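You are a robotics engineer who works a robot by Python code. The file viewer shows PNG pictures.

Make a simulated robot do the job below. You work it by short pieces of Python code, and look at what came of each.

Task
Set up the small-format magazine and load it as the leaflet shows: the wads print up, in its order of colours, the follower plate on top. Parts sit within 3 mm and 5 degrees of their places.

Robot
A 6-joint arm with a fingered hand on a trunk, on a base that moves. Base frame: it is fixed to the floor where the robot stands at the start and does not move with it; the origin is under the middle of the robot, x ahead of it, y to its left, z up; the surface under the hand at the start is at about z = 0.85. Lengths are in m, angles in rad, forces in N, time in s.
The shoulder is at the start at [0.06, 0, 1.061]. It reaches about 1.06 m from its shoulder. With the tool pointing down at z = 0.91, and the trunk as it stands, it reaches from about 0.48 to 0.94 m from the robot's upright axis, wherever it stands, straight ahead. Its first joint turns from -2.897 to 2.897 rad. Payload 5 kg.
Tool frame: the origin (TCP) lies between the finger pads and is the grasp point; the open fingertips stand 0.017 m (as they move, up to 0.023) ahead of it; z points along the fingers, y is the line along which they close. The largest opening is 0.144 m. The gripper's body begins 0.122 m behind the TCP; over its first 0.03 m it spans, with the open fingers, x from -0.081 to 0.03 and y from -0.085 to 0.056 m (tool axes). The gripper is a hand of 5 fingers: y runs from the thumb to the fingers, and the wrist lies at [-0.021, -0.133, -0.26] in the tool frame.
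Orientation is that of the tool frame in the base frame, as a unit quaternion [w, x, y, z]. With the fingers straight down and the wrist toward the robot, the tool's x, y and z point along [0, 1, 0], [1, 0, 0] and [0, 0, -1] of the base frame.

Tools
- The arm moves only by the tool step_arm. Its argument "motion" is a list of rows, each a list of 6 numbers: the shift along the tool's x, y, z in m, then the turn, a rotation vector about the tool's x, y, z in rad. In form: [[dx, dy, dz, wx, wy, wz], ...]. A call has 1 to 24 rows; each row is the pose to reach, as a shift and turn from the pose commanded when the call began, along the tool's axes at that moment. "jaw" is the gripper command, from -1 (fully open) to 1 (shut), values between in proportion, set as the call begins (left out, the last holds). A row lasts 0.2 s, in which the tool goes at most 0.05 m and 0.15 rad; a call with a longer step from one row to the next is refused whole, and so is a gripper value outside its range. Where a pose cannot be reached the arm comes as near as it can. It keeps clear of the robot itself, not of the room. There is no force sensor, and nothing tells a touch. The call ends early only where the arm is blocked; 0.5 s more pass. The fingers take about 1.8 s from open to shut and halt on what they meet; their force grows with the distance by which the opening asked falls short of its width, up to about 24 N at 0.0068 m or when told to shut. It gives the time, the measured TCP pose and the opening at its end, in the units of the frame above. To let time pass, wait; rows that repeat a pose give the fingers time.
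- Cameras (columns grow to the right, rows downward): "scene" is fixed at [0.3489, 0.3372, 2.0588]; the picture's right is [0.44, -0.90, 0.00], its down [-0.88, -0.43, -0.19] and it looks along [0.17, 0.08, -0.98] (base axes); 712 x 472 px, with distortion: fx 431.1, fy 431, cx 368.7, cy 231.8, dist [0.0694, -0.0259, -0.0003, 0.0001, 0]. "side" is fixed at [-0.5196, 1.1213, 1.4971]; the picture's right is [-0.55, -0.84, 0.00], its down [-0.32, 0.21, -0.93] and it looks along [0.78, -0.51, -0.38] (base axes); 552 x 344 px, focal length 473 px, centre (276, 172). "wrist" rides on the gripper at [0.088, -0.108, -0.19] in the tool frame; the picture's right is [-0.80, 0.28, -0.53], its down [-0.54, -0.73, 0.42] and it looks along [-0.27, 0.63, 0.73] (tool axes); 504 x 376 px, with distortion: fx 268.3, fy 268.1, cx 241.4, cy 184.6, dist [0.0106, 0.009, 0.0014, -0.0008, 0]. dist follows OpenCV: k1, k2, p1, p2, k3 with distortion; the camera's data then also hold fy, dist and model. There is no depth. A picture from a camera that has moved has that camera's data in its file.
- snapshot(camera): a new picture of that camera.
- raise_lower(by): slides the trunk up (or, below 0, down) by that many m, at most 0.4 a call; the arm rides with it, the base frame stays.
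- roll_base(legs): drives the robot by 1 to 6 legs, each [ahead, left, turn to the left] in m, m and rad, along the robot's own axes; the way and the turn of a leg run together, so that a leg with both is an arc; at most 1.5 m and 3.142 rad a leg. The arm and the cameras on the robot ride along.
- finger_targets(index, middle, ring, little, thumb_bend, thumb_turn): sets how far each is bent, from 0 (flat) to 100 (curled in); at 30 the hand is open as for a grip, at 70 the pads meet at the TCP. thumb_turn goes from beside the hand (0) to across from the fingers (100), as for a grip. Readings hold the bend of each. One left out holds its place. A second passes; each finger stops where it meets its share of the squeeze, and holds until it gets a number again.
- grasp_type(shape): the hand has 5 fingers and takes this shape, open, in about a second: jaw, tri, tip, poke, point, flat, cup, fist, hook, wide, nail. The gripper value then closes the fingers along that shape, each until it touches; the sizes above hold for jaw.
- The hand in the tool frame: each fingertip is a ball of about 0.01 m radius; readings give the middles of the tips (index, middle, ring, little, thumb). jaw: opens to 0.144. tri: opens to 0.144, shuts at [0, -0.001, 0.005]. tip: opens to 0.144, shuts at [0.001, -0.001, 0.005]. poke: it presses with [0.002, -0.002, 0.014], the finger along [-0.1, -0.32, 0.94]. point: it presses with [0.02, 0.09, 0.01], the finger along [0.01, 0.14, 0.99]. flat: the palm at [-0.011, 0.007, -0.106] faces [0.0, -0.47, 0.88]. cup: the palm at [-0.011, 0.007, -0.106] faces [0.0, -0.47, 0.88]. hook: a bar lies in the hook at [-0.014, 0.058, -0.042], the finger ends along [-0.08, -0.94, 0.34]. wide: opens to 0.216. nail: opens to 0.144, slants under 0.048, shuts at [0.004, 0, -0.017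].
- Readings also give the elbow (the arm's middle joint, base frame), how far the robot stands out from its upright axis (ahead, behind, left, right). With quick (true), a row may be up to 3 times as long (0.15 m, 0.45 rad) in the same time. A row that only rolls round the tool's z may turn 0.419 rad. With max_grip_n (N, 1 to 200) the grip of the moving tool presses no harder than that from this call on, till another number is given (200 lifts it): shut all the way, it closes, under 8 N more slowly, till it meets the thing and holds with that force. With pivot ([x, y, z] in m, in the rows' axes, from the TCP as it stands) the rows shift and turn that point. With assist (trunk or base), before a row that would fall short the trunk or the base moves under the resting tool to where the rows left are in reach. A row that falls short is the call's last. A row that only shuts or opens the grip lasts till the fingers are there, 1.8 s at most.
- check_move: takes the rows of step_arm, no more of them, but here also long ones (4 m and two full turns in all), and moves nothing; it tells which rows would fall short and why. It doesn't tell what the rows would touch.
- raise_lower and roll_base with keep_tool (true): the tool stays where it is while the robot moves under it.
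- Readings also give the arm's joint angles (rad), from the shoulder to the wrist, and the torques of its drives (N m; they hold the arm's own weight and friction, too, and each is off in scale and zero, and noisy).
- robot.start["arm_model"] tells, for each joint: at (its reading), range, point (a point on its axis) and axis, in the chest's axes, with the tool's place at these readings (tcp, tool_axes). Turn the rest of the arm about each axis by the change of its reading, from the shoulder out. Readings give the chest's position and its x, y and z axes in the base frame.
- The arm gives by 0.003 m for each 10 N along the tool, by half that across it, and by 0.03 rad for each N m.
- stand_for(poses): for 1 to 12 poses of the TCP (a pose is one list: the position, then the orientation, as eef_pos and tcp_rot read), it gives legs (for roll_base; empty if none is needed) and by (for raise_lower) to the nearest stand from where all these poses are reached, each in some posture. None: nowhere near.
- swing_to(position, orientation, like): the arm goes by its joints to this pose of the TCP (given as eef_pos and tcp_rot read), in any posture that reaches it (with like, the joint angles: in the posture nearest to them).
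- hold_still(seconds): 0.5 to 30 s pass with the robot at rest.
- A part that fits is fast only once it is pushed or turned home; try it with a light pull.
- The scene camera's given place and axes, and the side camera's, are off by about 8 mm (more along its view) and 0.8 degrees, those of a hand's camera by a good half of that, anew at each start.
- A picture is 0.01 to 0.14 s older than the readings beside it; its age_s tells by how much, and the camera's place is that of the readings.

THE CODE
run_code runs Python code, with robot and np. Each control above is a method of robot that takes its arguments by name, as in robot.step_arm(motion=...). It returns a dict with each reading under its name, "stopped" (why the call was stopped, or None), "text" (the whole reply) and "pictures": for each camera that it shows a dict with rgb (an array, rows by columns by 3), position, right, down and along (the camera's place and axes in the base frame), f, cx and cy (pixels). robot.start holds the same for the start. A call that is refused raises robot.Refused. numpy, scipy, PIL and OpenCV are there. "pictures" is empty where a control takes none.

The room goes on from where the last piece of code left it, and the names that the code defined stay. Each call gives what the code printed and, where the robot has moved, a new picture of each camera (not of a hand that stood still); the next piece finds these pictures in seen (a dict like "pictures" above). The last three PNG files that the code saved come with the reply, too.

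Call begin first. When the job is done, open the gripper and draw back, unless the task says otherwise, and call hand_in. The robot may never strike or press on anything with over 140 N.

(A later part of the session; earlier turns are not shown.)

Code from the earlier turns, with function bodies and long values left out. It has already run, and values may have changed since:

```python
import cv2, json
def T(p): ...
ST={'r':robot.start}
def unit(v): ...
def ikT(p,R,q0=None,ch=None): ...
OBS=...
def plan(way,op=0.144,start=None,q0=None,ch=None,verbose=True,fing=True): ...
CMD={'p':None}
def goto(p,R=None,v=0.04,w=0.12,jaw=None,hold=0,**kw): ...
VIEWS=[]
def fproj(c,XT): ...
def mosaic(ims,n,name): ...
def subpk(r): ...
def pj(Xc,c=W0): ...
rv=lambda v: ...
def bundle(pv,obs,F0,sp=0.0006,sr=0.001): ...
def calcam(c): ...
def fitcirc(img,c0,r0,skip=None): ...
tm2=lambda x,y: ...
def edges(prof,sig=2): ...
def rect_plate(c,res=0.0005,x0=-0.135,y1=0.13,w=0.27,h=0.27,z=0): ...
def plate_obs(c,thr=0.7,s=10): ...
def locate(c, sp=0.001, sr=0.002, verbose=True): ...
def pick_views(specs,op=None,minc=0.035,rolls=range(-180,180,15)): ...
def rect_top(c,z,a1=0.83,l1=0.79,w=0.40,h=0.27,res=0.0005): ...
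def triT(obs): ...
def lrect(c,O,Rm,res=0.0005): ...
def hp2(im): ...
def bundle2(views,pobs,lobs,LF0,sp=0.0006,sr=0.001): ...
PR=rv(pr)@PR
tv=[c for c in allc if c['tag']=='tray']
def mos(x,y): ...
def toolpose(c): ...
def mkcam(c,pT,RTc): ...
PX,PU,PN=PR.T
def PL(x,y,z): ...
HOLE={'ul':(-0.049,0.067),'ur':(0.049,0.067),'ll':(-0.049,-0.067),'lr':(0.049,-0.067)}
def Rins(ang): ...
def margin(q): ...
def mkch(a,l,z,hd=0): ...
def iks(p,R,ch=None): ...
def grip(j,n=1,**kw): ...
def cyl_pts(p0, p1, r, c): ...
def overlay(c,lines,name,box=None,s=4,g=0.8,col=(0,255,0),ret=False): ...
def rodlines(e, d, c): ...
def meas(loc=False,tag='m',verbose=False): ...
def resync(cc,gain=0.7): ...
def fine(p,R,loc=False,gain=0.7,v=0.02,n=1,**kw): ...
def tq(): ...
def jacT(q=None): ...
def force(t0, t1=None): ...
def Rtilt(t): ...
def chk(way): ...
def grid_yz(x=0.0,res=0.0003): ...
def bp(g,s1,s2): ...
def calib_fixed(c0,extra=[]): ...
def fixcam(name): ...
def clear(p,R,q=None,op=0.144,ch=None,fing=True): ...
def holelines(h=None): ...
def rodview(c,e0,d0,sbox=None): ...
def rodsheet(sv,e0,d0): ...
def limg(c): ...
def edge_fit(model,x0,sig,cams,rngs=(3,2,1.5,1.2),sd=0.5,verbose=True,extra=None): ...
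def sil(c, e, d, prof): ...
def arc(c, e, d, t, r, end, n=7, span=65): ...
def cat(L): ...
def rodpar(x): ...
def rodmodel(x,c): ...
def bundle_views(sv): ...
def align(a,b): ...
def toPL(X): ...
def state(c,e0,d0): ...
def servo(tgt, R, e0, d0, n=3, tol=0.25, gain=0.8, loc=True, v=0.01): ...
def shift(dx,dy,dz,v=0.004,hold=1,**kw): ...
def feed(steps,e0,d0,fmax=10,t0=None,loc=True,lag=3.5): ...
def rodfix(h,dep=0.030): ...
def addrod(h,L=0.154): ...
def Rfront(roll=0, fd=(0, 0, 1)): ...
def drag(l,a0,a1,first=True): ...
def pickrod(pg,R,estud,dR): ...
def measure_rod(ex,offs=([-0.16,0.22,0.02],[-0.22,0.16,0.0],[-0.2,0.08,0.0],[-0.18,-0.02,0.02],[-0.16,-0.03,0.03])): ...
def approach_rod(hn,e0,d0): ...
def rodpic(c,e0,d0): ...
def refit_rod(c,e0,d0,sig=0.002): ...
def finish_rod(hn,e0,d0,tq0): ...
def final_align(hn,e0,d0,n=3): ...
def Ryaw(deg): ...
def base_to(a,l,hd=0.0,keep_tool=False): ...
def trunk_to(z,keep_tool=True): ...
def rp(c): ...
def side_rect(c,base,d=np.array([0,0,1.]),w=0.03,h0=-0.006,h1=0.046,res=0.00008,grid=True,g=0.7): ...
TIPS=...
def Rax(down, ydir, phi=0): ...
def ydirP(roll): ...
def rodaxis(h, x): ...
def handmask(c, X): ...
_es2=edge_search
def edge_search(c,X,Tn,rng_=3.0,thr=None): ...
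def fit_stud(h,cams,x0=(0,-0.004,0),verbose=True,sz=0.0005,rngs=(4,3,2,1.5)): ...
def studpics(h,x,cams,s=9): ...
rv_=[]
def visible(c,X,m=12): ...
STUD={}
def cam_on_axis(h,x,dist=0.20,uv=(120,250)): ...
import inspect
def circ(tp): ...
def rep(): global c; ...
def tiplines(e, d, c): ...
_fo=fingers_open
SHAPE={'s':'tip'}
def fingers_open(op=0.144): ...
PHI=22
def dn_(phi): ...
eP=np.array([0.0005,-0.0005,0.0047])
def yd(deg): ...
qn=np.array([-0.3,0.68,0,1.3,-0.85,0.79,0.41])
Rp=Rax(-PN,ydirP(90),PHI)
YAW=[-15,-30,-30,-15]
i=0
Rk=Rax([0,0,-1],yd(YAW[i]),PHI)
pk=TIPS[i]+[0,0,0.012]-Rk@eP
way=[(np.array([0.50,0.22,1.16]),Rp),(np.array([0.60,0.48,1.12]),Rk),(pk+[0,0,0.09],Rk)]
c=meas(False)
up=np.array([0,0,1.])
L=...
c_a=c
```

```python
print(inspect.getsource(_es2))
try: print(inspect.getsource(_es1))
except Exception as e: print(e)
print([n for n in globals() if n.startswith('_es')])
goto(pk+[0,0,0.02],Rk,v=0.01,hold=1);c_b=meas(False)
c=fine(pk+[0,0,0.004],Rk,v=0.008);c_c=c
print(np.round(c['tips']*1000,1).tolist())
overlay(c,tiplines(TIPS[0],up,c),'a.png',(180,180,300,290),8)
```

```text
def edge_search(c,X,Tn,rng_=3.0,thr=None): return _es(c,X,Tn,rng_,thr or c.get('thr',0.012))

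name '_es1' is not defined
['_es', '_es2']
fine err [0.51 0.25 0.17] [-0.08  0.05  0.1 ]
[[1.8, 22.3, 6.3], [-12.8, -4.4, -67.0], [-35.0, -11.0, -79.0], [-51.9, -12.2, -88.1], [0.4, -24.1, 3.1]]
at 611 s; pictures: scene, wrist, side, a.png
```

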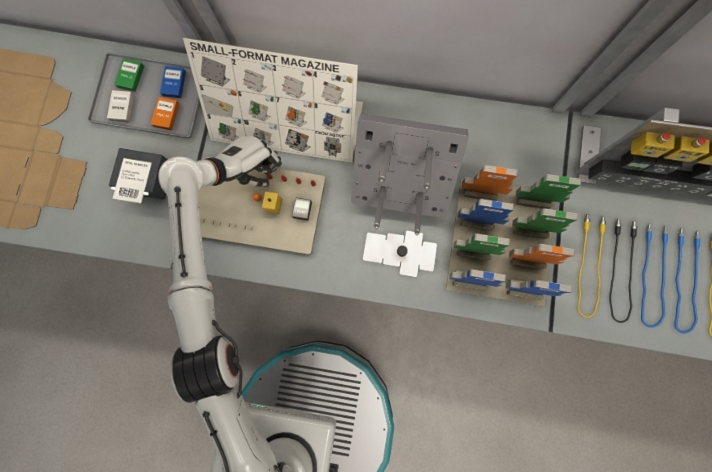

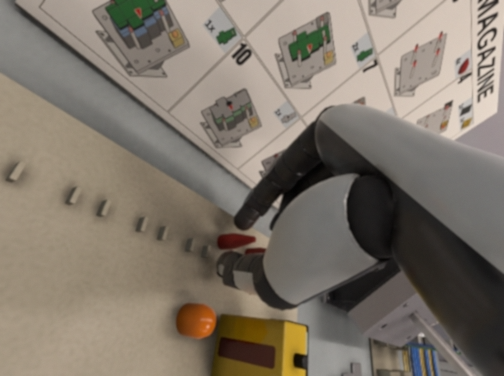

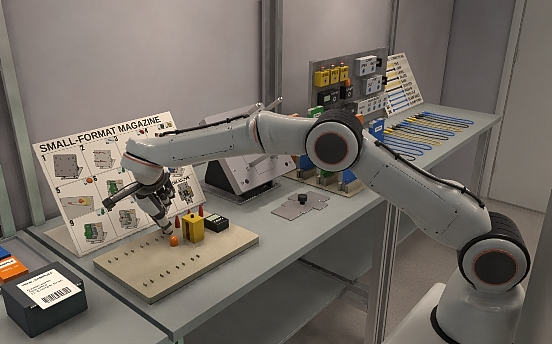

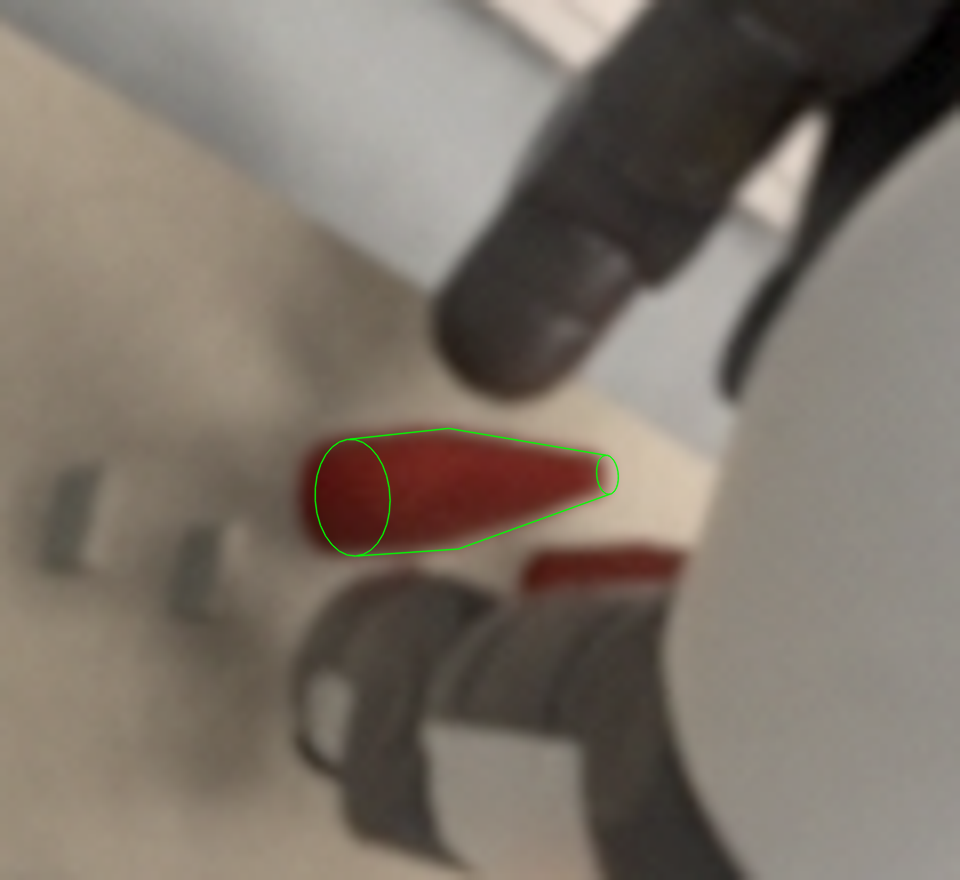

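```python
print(len(tv),[np.round(T(c['position']),3) for c in tv], T(c_a['position']),T(c_c['position']))
ims=[]
for c in list(tv)+[c_a,c_b,c_c]:
    u=fproj(c,TIPS[0]+[0,0,0.017])[0].astype(int)
    if 25<u[0]<478 and 25<u[1]<350: ims.append(overlay(c,tiplines(TIPS[0],up,c),'',(u[0]-25,u[1]-25,u[0]+25,u[1]+25),7,ret=True))
mosaic(ims,4,'a.png')
```

```text
7 [array([0.516, 0.617, 1.102]), array([0.621, 0.639, 1.143]), array([0.58 , 0.518, 1.16 ]), array([0.627, 0.66 , 1.18 ]), array([0.499, 0.698, 1.123]), array([0.559, 0.72 , 1.104]), array([0.45 , 0.549, 1.042])] [0.6932 0.7407 1.0768] [0.6908 0.7419 1.0347]
at 611 s; pictures: a.png
```

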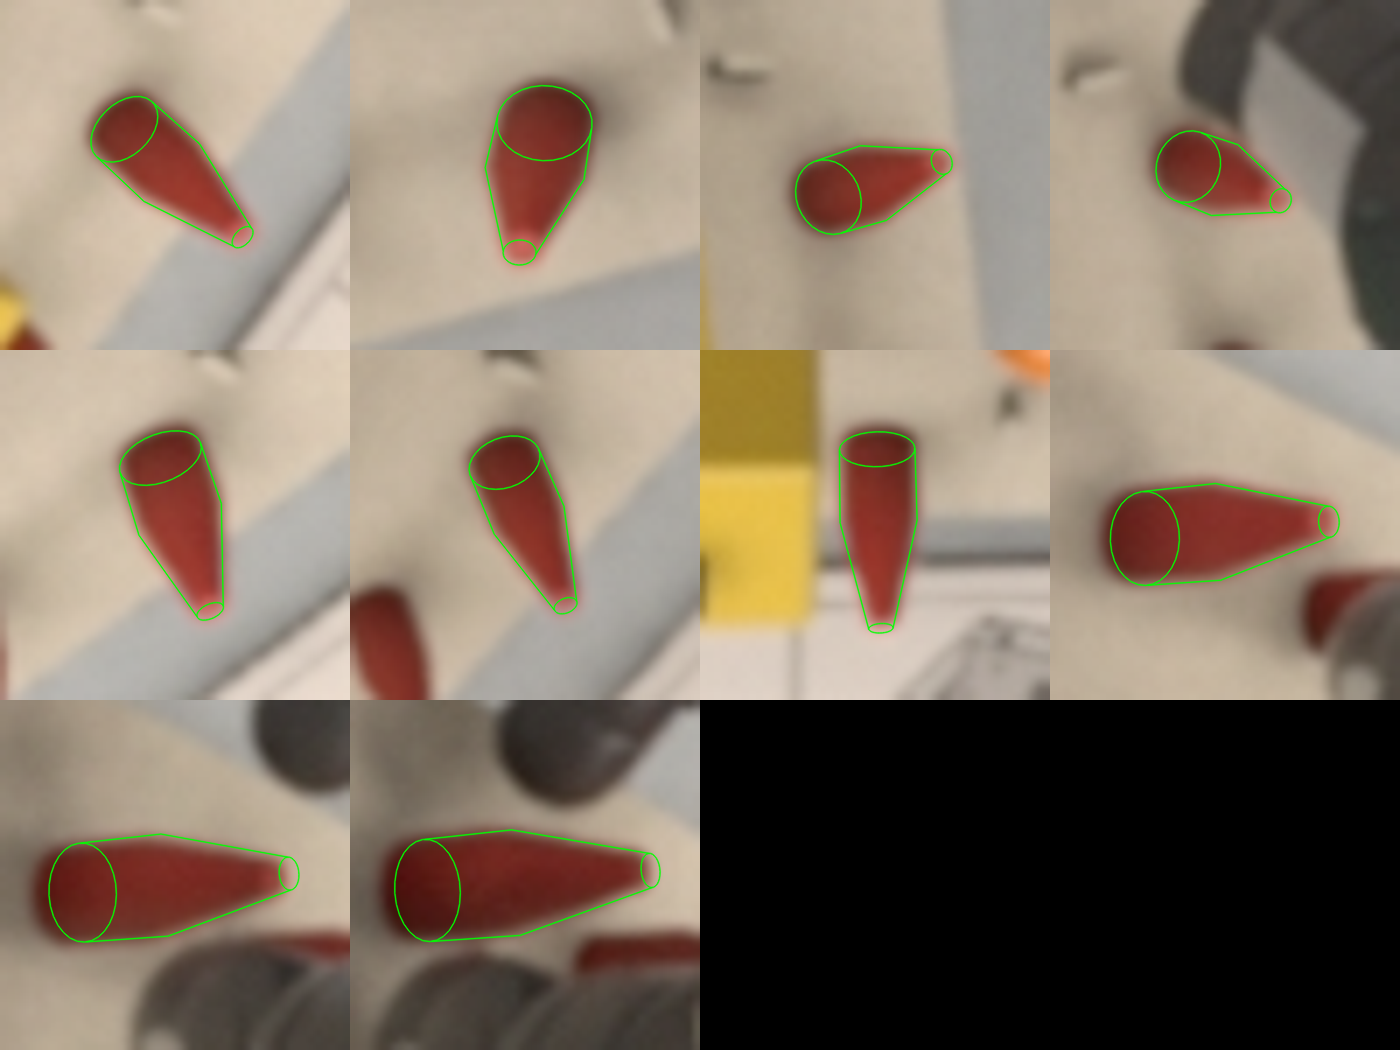

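```python
def boxlines(c0,Rb,hs):
    L=[]
    for ax in range(3):
        o=[k for k in range(3) if k!=ax]
        for s1 in (-1,1):
            for s2 in (-1,1):
                a=np.zeros(3);a[o[0]]=s1*hs[o[0]];a[o[1]]=s2*hs[o[1]];b=a.copy();a[ax]=-hs[ax];b[ax]=hs[ax]
                L.append(np.array([c0+Rb@(a+(b-a)*t) for t in np.linspace(0,1,8)]))
    return L
L=boxlines(np.array([(0.6559+0.7007)/2,(0.5174+0.5521)/2,(0.8715+0.931)/2]),np.eye(3),[0.0224,0.01735,0.02975])+cyl_pts(np.array([0.6783,0.5355,0.931]),np.array([0.6783,0.5355,0.939]),0.0045,c_a)
L+=cyl_pts(np.array([0.6925,0.5885,0.8715]),np.array([0.6925,0.5885,0.8845]),0.0105,c_a)
overlay(c_a,L+tiplines(TIPS[0],up,c_a),'a.png',(120,220,290,376),6)
```

```text
at 611 s; pictures: a.png
```

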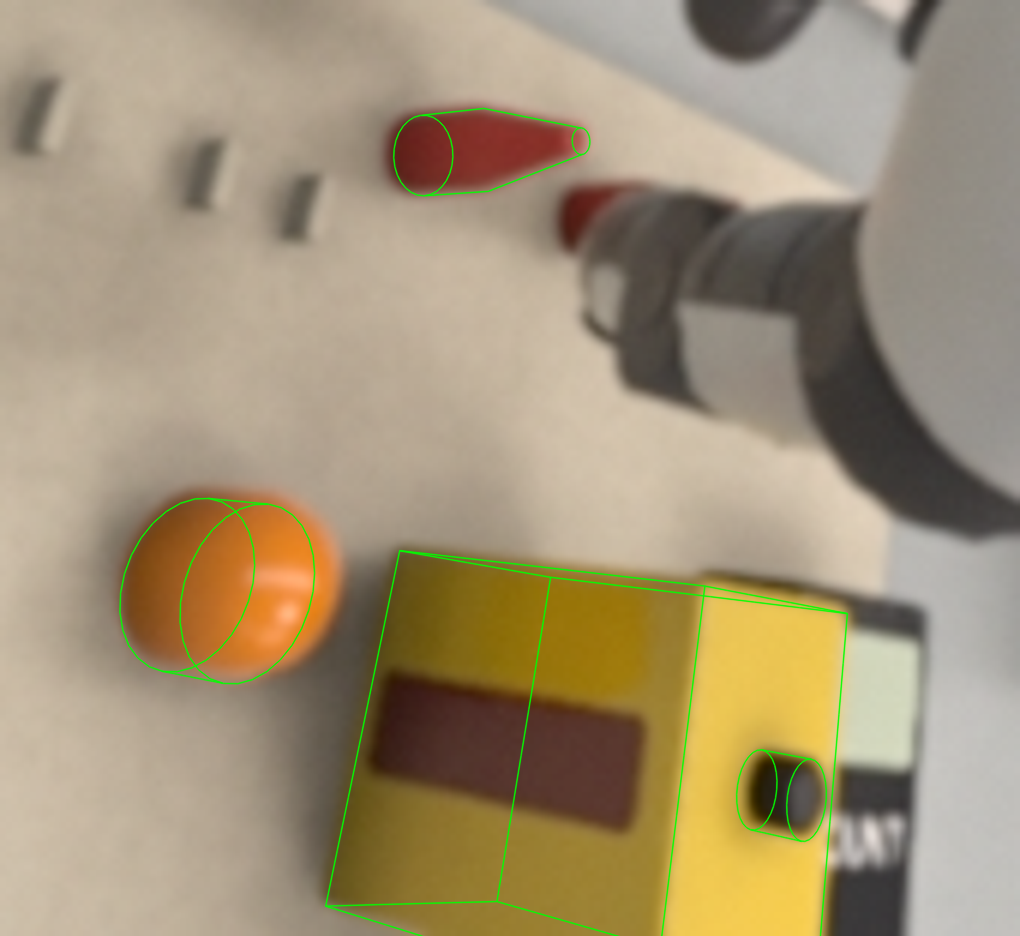

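```python
TP={'r':0.0065,'h1':0.0145,'H':0.035,'rt':0.002}
def tipmodel(e,d,c,TP=TP,base=True):
    r,h1,H,rt=TP['r'],TP['h1'],TP['H'],TP['rt']
    prof=[(t,r) for t in np.linspace(0.002,h1-0.002,5)]
    X1,T1=sil(c,e,d,prof)
    # cone: true silhouette generators
    o=T(c['position']);apex=e+d*(h1+(H-h1)*r/(r-rt));v=o-apex;vp=v-d*(v@d);D=np.linalg.norm(vp);vp/=D;w=np.cross(d,vp)
    k=(r-rt)/(H-h1);ca=np.clip(-k*(v@d)/D,-0.9,0.9);sa=np.sqrt(1-ca*ca);X2=[];T2=[]
    for s in (1,-1):
        u=vp*ca+s*w*sa
        for t in np.linspace(h1+0.003,H-0.003,7):
            X2.append(e+d*t+u*(r-k*(t-h1)));T2.append(unit(d-u*k))
    L=[(X1,T1),(np.array(X2),np.array(T2)),arc(c,e,d,H,rt,1,3,35)]
    if base:L.append(arc(c,e,d,0,r,-1,7,60))
    return cat(L)
def m_(x,c): return tipmodel(TIPS[0]+x[:3],up,c,dict(r=0.0065+x[3],h1=0.0145+x[4],H=0.035+x[5],rt=0.002+x[6]))
for cams in (tv,list(tv)+[c_a,c_b,c_c],[c_a,c_b,c_c]):
    x=edge_fit(m_,np.zeros(7),[0.003,0.003,0.002,0.0005,0.002,0.002,0.0005],cams)
for c in list(tv)+[c_a,c_b,c_c]:
    edge_fit(m_,np.zeros(7),[0.003,0.003,1e-5,0.0005,0.002,0.002,0.0005],[c])
```

```text
fit [ 0.08  0.28 -1.56  0.19 -0.13  0.17  0.33] sd [0.13 0.06 0.21 0.07 0.71 0.33 0.16] n [34, 34, 34, 34, 34, 34, 34] rms 0.14
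fit [ 0.14  0.28 -1.85  0.2  -0.02  0.36  0.34] sd [0.06 0.05 0.16 0.05 0.6  0.26 0.13] n [34, 34, 34, 34, 34, 34, 34, 34, 34, 34] rms 0.21
fit [ 0.21  0.03 -2.63  0.23  0.28  0.92  0.31] sd [0.41 1.06 1.08 0.11 0.95 0.45 0.21] n [34, 34, 34] rms 0.30
fit [-1.37  0.68 -0.    0.18  0.14 -0.03  0.2 ] sd [0.41 0.14 0.01 0.16 1.34 0.63 0.32] n [34] rms 0.09
fit [-0.69  0.75 -0.    0.19  0.01  0.8   0.2 ] sd [0.28 0.17 0.01 0.14 1.26 0.87 0.32] n [34] rms 0.09
fit [-0.92 -0.08 -0.    0.19  0.19  0.07  0.18] sd [0.35 0.15 0.01 0.16 1.36 0.91 0.36] n [34] rms 0.08
fit [-1.05  0.96 -0.   -0.07  0.25  0.84  0.03] sd [0.31 0.24 0.01 0.17 1.47 1.1  0.36] n [34] rms 0.14
fit [-1.33  0.99 -0.    0.2  -0.09  0.33  0.16] sd [0.39 0.22 0.01 0.15 1.29 0.61 0.31] n [34] rms 0.09
fit [-1.16  1.24 -0.    0.14 -0.05  0.01  0.18] sd [0.35 0.28 0.01 0.17 1.39 0.65 0.33] n [34] rms 0.09
fit [-2.88  0.14 -0.    0.02  0.24 -0.27  0.3 ] sd [0.56 0.12 0.01 0.17 1.39 0.49 0.31] n [34] rms 0.13
fit [-0.24  1.85 -0.    0.21 -0.02  0.78  0.09] sd [0.15 0.31 0.01 0.14 1.22 0.58 0.3 ] n [34] rms 0.10
fit [-1.29  2.94 -0.    0.16 -0.26  0.26  0.25] sd [0.14 0.31 0.01 0.13 1.2  0.5  0.28] n [34] rms 0.14
fit [-0.81  2.93 -0.    0.09  0.32  0.45  0.24] sd [0.15 0.33 0.01 0.13 1.19 0.45 0.27] n [34] rms 0.17
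at 611 s; pictures: none, as the robot has not moved
```

```python
TZ=0.870
TIPS=[np.array([t[0]+0.0001,t[1]+0.0003,TZ]) for t in TIPS]
TP={'r':0.0067,'h1':0.0145,'H':0.0353,'rt':0.0023}
OBS['tray']=(np.array([0.676,0.587,0.86]),np.eye(3),np.array([0.112,0.172,0.01]))
eP=np.array([0.0008,-0.0007,0.0047])
pk=TIPS[0]+[0,0,0.012]-Rk@eP
grip(0.75,3);t0=tq()
for dz_ in (0.003,0.0015,0.0):
    c=fine(pk+[0,0,dz_],Rk,v=0.004);print(np.round(force(t0),1),np.round(c['tips'][[0,4]]*1000,1).tolist())
def inhand(c,e,d): return c['tR'].T@(e-c['tp']),c['tR'].T@d
def fit_stand(c,P0):
    x=edge_fit(lambda x,c:tipmodel(P0+np.r_[x,0],up,c,TP),[0,0],[0.003,0.003],[c]);return P0+np.r_[x,0]
e=fit_stand(c,TIPS[0]);print('pinch point in tool',np.round(inhand(c,e+[0,0,0.012],up)[0]*1000,2))
overlay(c,tiplines(e,up,c),'a.png',(180,180,300,290),8)
```

```text
fine err [-0.8  -0.55  0.09] [-0.11  0.08  0.04]
[ 0.6 -0.3 -1.4] [[1.9, 16.3, 4.7], [-0.4, -18.8, 3.9]]
fine err [ 1.11  1.79 -0.09] [-0.1   0.02  0.05]
[-0.5 -0.8 -0.6] [[1.4, 17.7, 5.1], [0.1, -20.3, 4.4]]
fine err [-2.07 -0.21  0.96] [-0.09 -0.1   0.06]
[-0.6  1.4  3.5] [[0.8, 19.7, 6.2], [0.0, -20.6, 4.3]]
fit [-2.27  1.06] sd [0.13 0.23] n [29] rms 0.16
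pinch point in tool [ 2.26 -1.23  5.14]
at 618 s; pictures: scene, wrist, side, a.png
```

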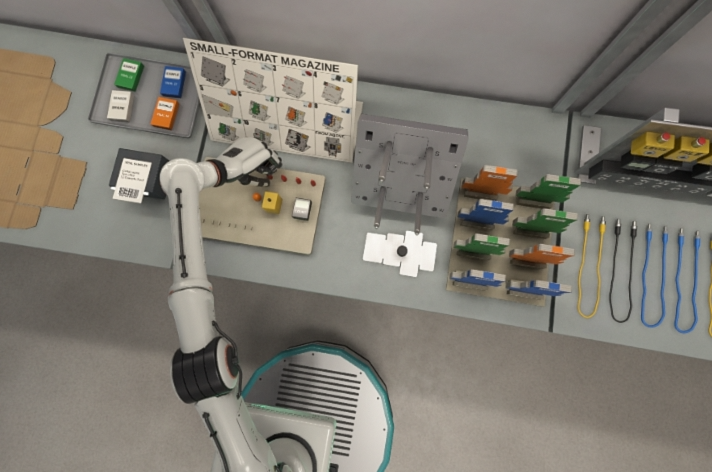

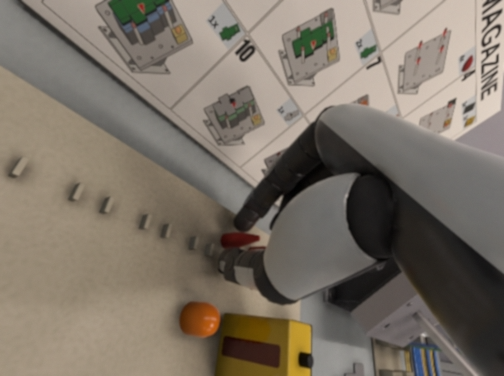

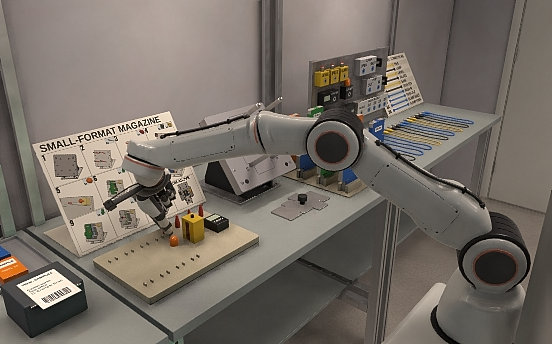

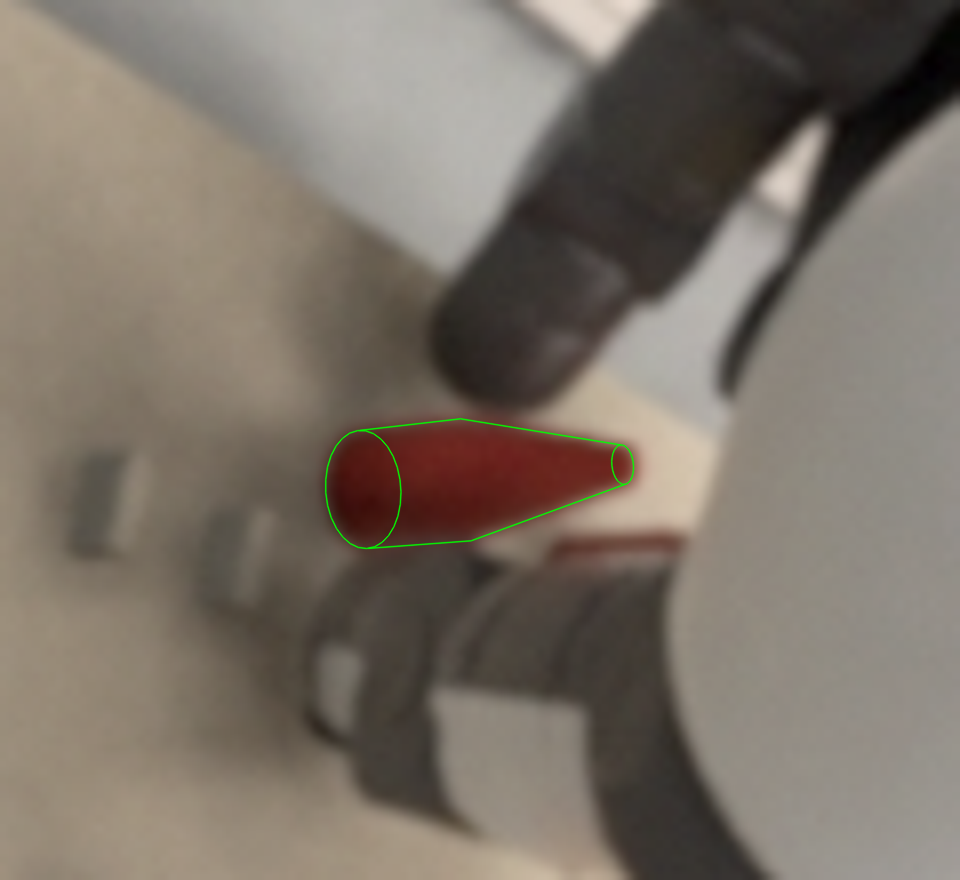

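```python
c0=c
grip(1.0,6,max_grip_n=6);c1=meas(False);print(ST['r']['opening'],np.round(c1['tips'][[0,4]]*1000,1).tolist())
grip(1.0,4,max_grip_n=16);c2=meas(False);print(ST['r']['opening'],np.round(c2['tips'][[0,4]]*1000,1).tolist())
goto(CMD['p']+[0,0,0.012],v=0.003,hold=1);c3=meas(False);print(ST['r']['opening'],np.round(c3['tips'][[0,4]]*1000,1).tolist(),force(t0))
goto(CMD['p']+[0,0,0.04],v=0.01,hold=1);c4=meas(False)
e0_,d0_=inhand(c0,e,up)
def ovh(c,e0,d0,box=(205,205,275,275),s=7): return overlay(c,tiplines(c['tp']+c['tR']@e0,c['tR']@d0,c),'',box,s,ret=True)
mosaic([ovh(k,e0_,d0_) for k in (c1,c2,c3,c4)],2,'a.png')
```

```text
0.0115 [[2.0, 14.4, 5.3], [0.3, -17.6, 3.8]]
0.0129 [[2.3, 13.2, 5.4], [0.2, -15.5, 2.4]]
0.0131 [[1.3, 13.8, 4.8], [0.2, -15.5, 2.4]] [-0.7119 -0.4537 -1.0445]
at 623 s; pictures: scene, wrist, side, a.png
```

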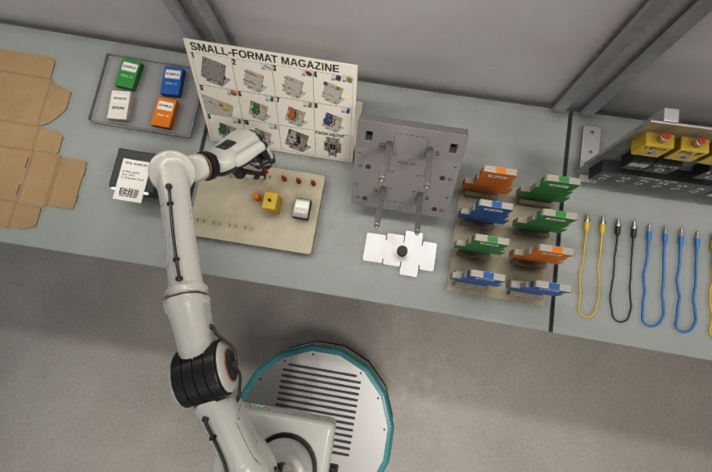

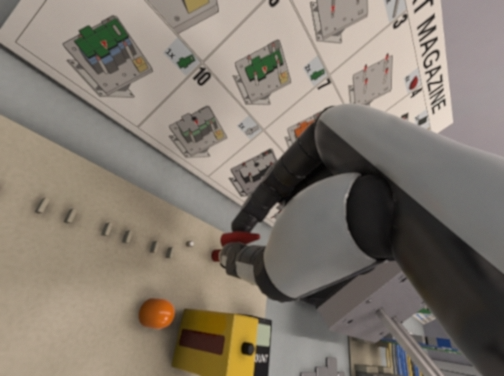

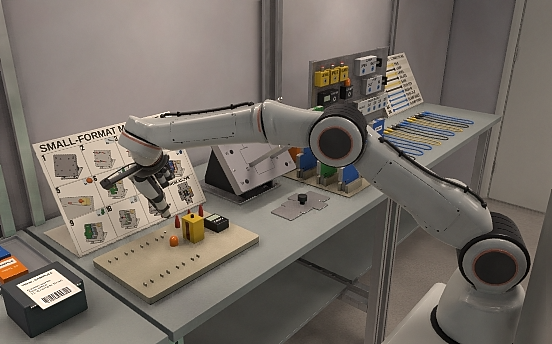

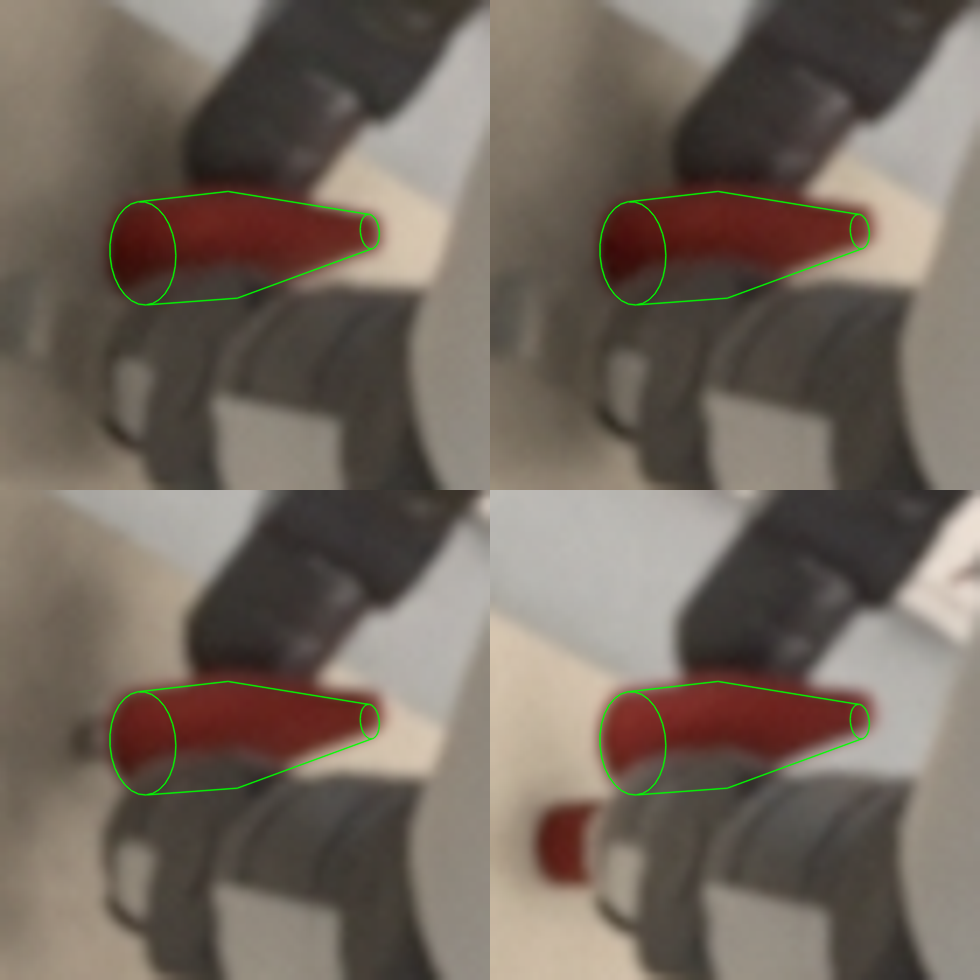

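```python
def redcam(c):
    k=dict(c);im=(c['rgb'].astype(np.float32)/255)**1.5;r=im[...,0]-(im[...,1]+im[...,2])/2
    k['_lin']=np.repeat(r[...,None],3,2).copy();k['thr']=0.01;k['mask']=False;return k
def thumbfree(c,X):
    u=fproj(c,X);P_=np.array([(217,250),(224,242.5),(236,239.5),(246,242),(250,244),(266,244),(266,290),(217,290)],np.float32)
    return np.array([cv2.pointPolygonTest(P_,(float(a),float(b)),False)<0 for a,b in u])
def fit_held(cams,e0,d0,sig=(0.0005,0.0015,0.0004,0.025,0.025),verbose=True):
    ey=unit(np.array([0,1.,0])-d0*d0[1]);ex=np.cross(ey,-d0)
    def par(x):
        d=unit(d0+ex*x[3]+ey*x[4]);g=e0+d0*0.0125+ex*x[0]+ey*x[1]+d0*x[2];return g-d*0.0125,d
    cams=[redcam(c) for c in cams]
    for c in cams:c['sel']=thumbfree(c,tipmodel(c['tp']+c['tR']@e0,c['tR']@d0,c,TP)[0])
    def model(x,c):
        e,d=par(x);X,Tn=tipmodel(c['tp']+c['tR']@e,c['tR']@d,c,TP);return X[c['sel']],Tn[c['sel']]
    return par(edge_fit(model,np.zeros(5),sig,cams,verbose=verbose))
# first: same estimator on the free-standing tip, for the profile as this channel sees it
def m_(x,c): return tipmodel(TIPS[0]+x[:3],up,c,dict(r=0.0065+x[3],h1=0.0145+x[4],H=0.035+x[5],rt=0.002+x[6]))
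x=edge_fit(m_,np.zeros(7),[0.003,0.003,0.002,0.0005,0.002,0.002,0.0005],[redcam(k) for k in list(tv)+[c_a,c_b,c_c]])
h='ul'
way=[(np.array([0.72,0.54,1.02]),Rk),(np.array([0.60,0.45,1.17]),Rk),(PL(HOLE[h][0],HOLE[h][1]-0.004,0.26)-Rp@e0_,Rp),(PL(HOLE[h][0],HOLE[h][1]-0.004,0.19)-Rp@e0_,Rp)]
ok,q=plan(way,op=0.013);print(chk(way))
```

```text
fit [ 0.03 -0.12  4.49  0.74 -2.64 -3.47  0.5 ] sd [0.09 0.07 0.36 0.08 0.71 0.42 0.15] n [32, 31, 31, 29, 31, 32, 31, 32, 28, 23] rms 0.29
ik 0.0000 dq 0.04 [-0.43  0.66  0.    1.04 -1.12  1.41  0.35] {'yellow': (0.026, 13), 'lamp': (0.05, 13), 'tips': (0.029, 11)}
ik 0.0000 dq 0.05 [-0.36  0.19  0.    1.35 -1.11  1.51  0.15] {}
ik 0.0000 dq 0.05 [ 0.01  0.02  0.    1.46 -1.1   1.44  1.42] {}
ik 0.0000 dq 0.04 [ 0.01  0.16  0.    1.4  -1.1   1.37  1.51] {'rod_ul': (0.039, 13)}
every row is in reach
fingertips at the last pose, as now bent (base frame): [[0.571, 0.407, 1.193], [0.514, 0.407, 1.263], [0.489, 0.402, 1.26], [0.471, 0.398, 1.258], [0.562, 0.435, 1.195]]
at 623 s; pictures: scene, wrist, side
```

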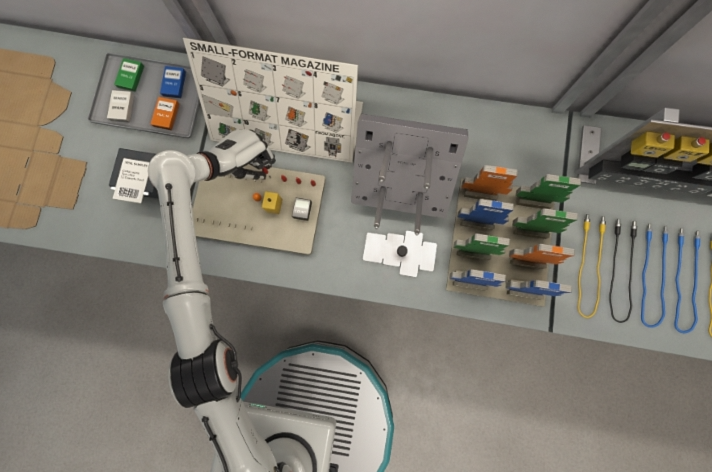

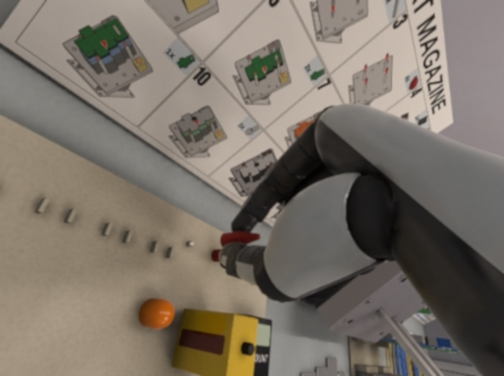

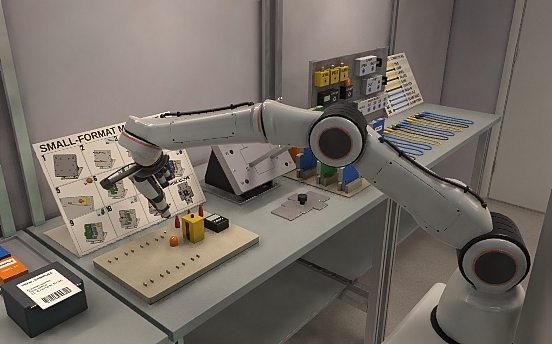

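```python
def redcam(c):
    k=dict(c);k['thr']=0.008;k['mask']=False;return k
for p,R in way[:-1]: goto(p,R,v=0.045,w=0.13)
goto(*way[-1],v=0.02,hold=1)
c=meas(True,verbose=True);print(np.round(c['tips'][[0,4]]*1000,1).tolist())
e0,d0=fit_held([c],e0_,d0_);print(e0*1000,d0, d0_)
er,dr=rodaxis(h,[0,-0.004,0])
overlay(c,tiplines(c['tp']+c['tR']@e0,c['tR']@d0,c)+rodlines(er,dr,c),'a.png',(140,190,280,300),8)
sv=[c]
```

```text
locate n=17 dp [-0.36  0.69  0.36] dr [ 0.08  0.06 -0.01] rms 0.12
[[1.5, 13.7, 6.1], [0.4, -16.1, 4.0]]
fit [ 0.47  0.3  -0.15 -6.78 28.94] sd [ 0.35  0.31  0.32 15.74 15.62] n [23] rms 0.36
[ 7.33   -1.3179 16.1912] [-0.3816  0.0311 -0.9238] [-0.3755  0.0021 -0.9268]
at 630 s; pictures: scene, wrist, side, a.png
```

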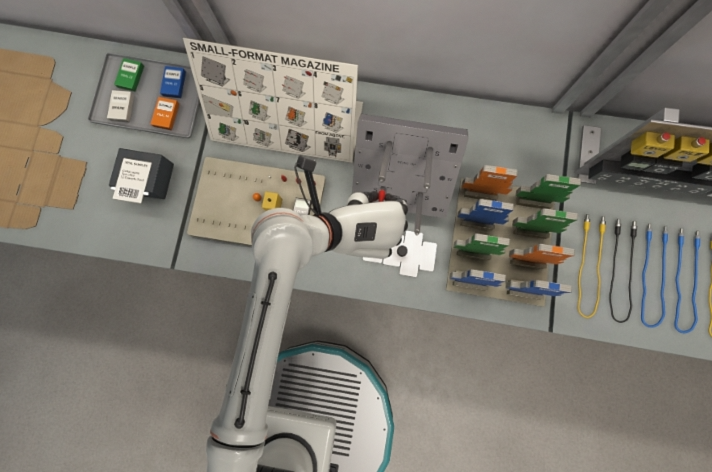

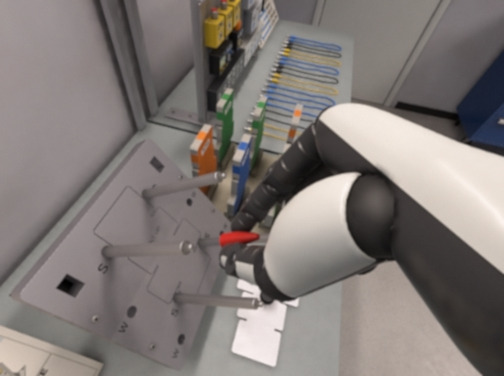

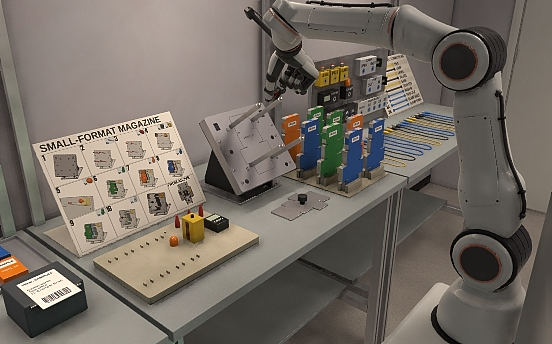

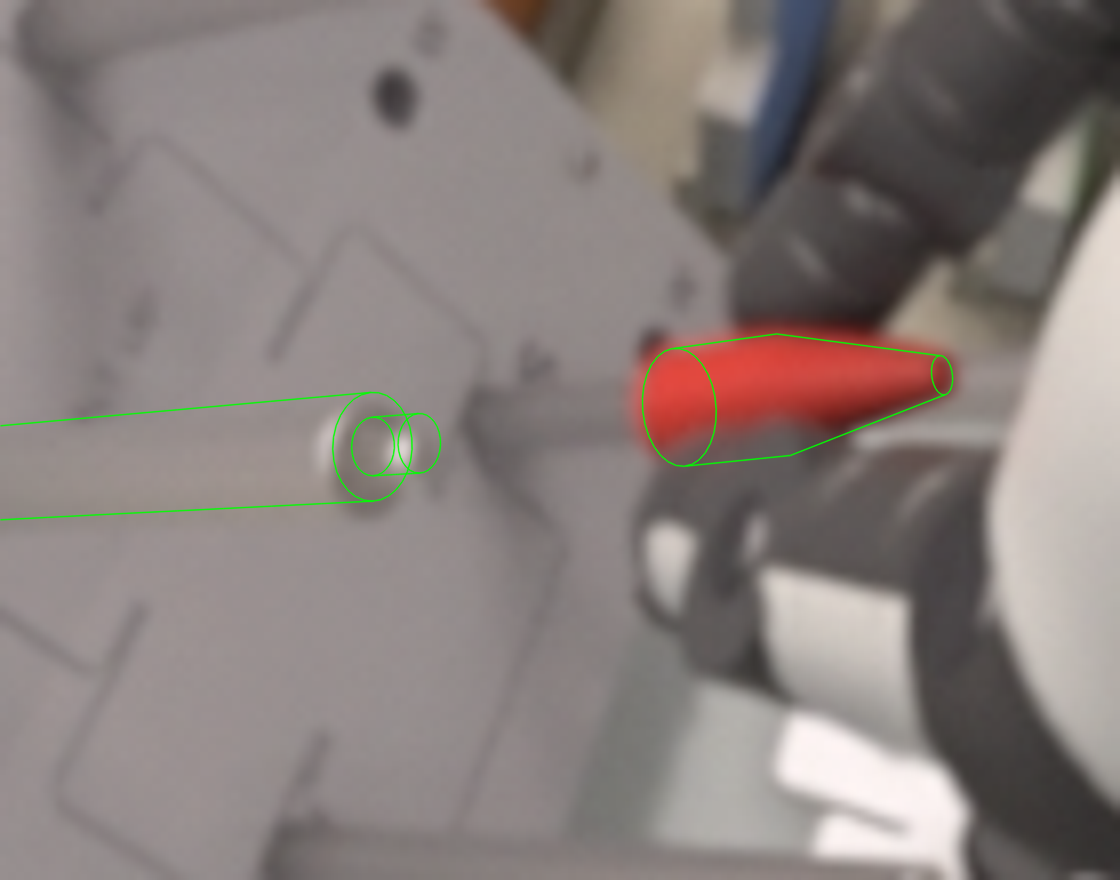

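```python
def fit_rod(h,cams,x0=(0,-0.004,0),sz=0.0003,rngs=(4,3,2,1.5),verbose=True):
    def model(x,c):
        e,d=rodaxis(h,x);ts=lambda a,b,n,r=0.0065:[(t,r) for t in np.linspace(a,b,n)]
        return cat([sil(c,e,d,ts(0.13,0.173,10)),arc(c,e,d,0.175,0.0065,-1,7,70)])
    for c in cams:c['mask']=True;c['thr']=0.004
    return edge_fit(model,x0,[0.004,0.004,sz],cams,rngs=rngs,verbose=verbose)
recent=[locate(v,verbose=False) for v in VIEWS[-45:] if v['tag']=='m' and toPL(toolpose(v)[0])[2]>0.16 and abs(toPL(toolpose(v)[0])[0])<0.1]
cams=[k for k in list(rv_)+recent if visible(k,PL(*HOLE[h],0.15))]
sel=[]
for k in cams:
    if all(np.linalg.norm(k['position']-j['position'])>0.015 for j in sel):sel.append(k)
print([np.round(toPL(T(k['position'])),3) for k in sel])
x=fit_rod(h,sel,(-0.002,-0.004,0),sz=0.001)
for k in sel:fit_rod(h,[k],x,sz=1e-5)
mosaic(studpics(h,x,sel),3,'a.png')
```

```text
[array([-0.113,  0.065,  0.4  ]), array([-0.163,  0.017,  0.367]), array([-0.156,  0.212,  0.35 ])]
fit [-2.1  -4.63  0.73] sd [0.17 0.11 0.35] n [27, 26, 26] rms 0.44
fit [-2.09 -4.58  0.73] sd [0.29 0.16 0.01] n [27] rms 0.46
fit [-1.85 -4.53  0.73] sd [0.25 0.17 0.01] n [27] rms 0.45
fit [-2.45 -4.6   0.73] sd [0.23 0.29 0.01] n [26] rms 0.41
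at 630 s; pictures: a.png
```

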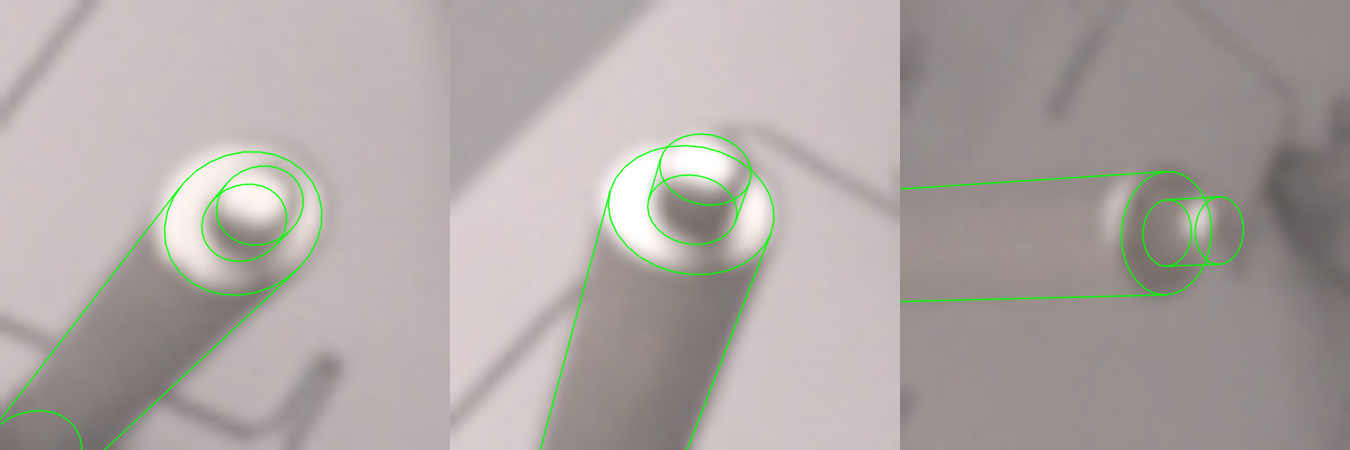

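```python
STUD[h]=np.r_[x[:2],0]
er,dr=rodaxis(h,STUD[h]);top=er+dr*0.183
Rt=align(Rp@d0,dr)@Rp
c=servo(toPL(top+dr*0.012),Rt,e0,d0,n=2)
cA=c
c=servo(toPL(top+dr*0.003),Rt,e0,d0,n=4,v=0.005)
e0b,d0b=fit_held([cA,c],e0_,d0_);print(e0b*1000,d0b)
fit_rod(h,[cA,c],x,sz=1e-5)
def both(c,box=(190,210,270,270),s=12,ret=False): return overlay(c,tiplines(c['tp']+c['tR']@e0,c['tR']@d0,c)+rodlines(er,dr,c),'a.png',box,s,ret=ret)
im=both(c,ret=True);raw=overlay(c,[],'',(190,210,270,270),12,ret=True);mosaic([im,raw],1,'a.png')
```

```text
locate n=15 dp [-0.52 -0.31 -0.23] dr [0.05 0.06 0.03] rms 0.12
 err [ 2.75 -3.41 -0.38] tilt [-0.46 -1.61]
 err [ 0.14 -0.97  0.26] tilt [-0.71 -1.68]
 err [ 0.07  0.23 -0.49] tilt [-0.71 -1.67]
locate n=14 dp [-0.58  0.05  0.42] dr [ 0.02  0.05 -0.03] rms 0.11
 err [ 2.13 -3.24  0.32] tilt [-0.36 -1.42]
 err [ 1.26 -2.    0.69] tilt [-1.13 -1.5 ]
 err [-0.3   0.15 -0.74] tilt [-1.15 -1.49]
 err [-0.61  0.51  0.03] tilt [-0.66 -1.96]
 err [-0.4   0.16 -0.3 ] tilt [-0.62 -1.92]
fit [  0.69   0.13  -0.17 -20.05  45.43] sd [ 0.33  0.28  0.31 13.33 12.74] n [22, 23] rms 0.33
[ 7.6926 -1.6963 16.0538] [-0.3936  0.0475 -0.9181]
fit [-2.18 -4.31  0.73] sd [0.2  0.22 0.01] n [20, 20] rms 0.39
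at 636 s; pictures: scene, wrist, side, a.png
```

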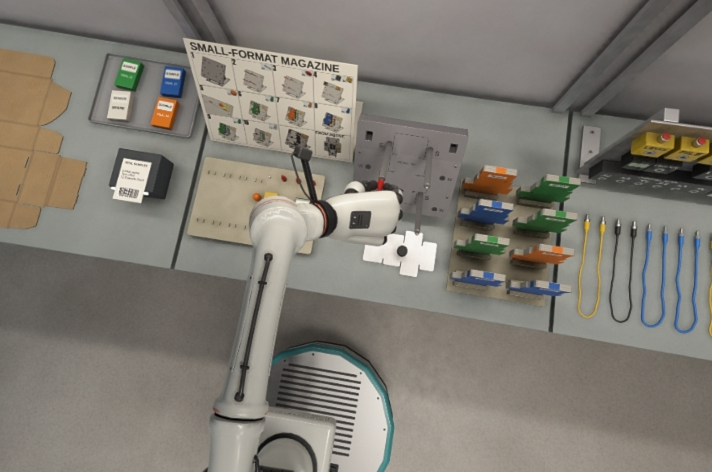

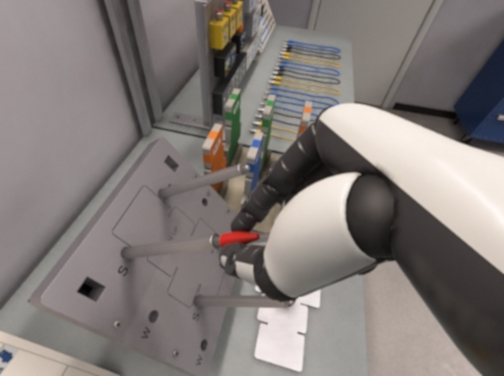

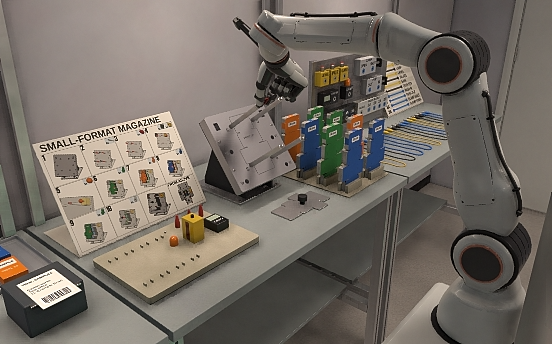

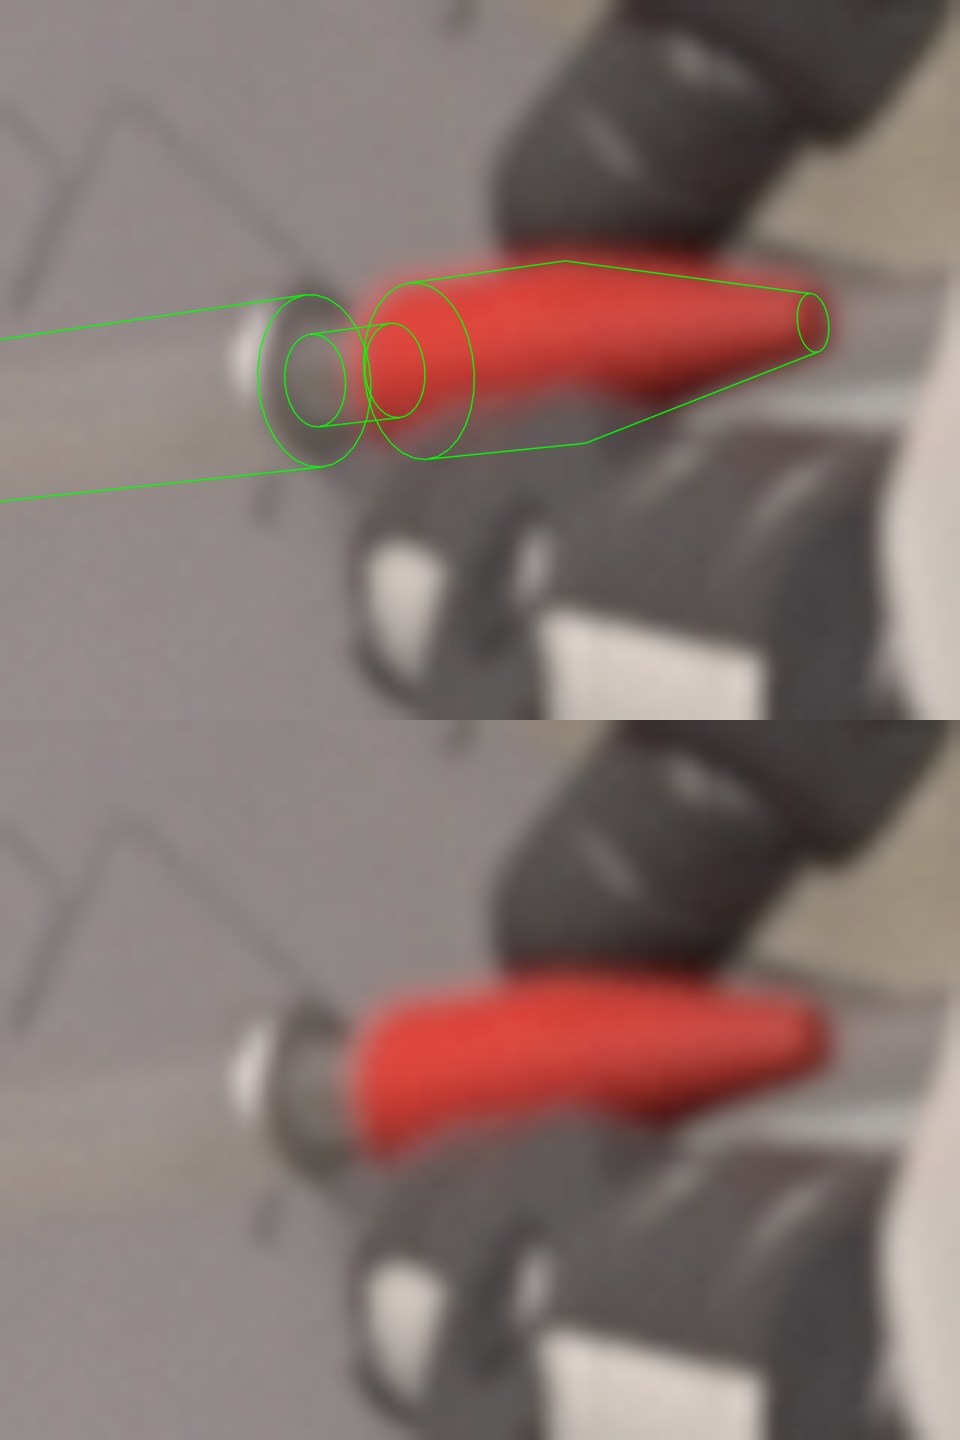

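```python
resync(c,1.0)
def relrod(c,e0):
    v=c['tp']+c['tR']@e0-top;a=v@dr;return np.r_[((v-dr*a)@PR)[:2],a]*1000
def feed2(steps,t0,fmax=5,lag=2.5):
    global c
    z0=relrod(c,e0)[2];tot=0;out=[]
    for s in steps:
        goto(CMD['p']-dr*s/1000,v=0.003,hold=1);tot+=s;c=meas(True);r_=relrod(c,e0);F=force(t0)@PR;out.append(c)
        print(np.round(r_,1),'F',np.round(F,1),'lag %.1f'%(r_[2]-(z0-tot)))
        if F[2]>fmax or r_[2]-(z0-tot)>lag:break
    return out
t0=tq()
out=feed2([1.5,1,1,1,1,1,1],t0)
mosaic([both(k,(200,215,270,265),7,True) for k in out[-6:]],2,'a.png')
```

```text
[0.5 0.3 1.6] F [ 0.7 -0.3  0.3] lag 0.4
[0.3 0.2 0.3] F [ 1.6  1.4 -1.9] lag 0.1
[ 0.1  0.3 -0.4] F [ 1.8  1.8 -2.6] lag 0.4
[ 0.5  0.8 -1.3] F [ 0.7  1.7 -0.9] lag 0.5
[ 0.5  0.4 -1.7] F [ 1.5  1.8 -1. ] lag 1.1
[ 0.2  0.4 -2.2] F [0.7 1.3 0.2] lag 1.6
[ 0.6  0.6 -2.6] F [0.4 0.9 1.5] lag 2.2
at 642 s; pictures: scene, wrist, side, a.png
```

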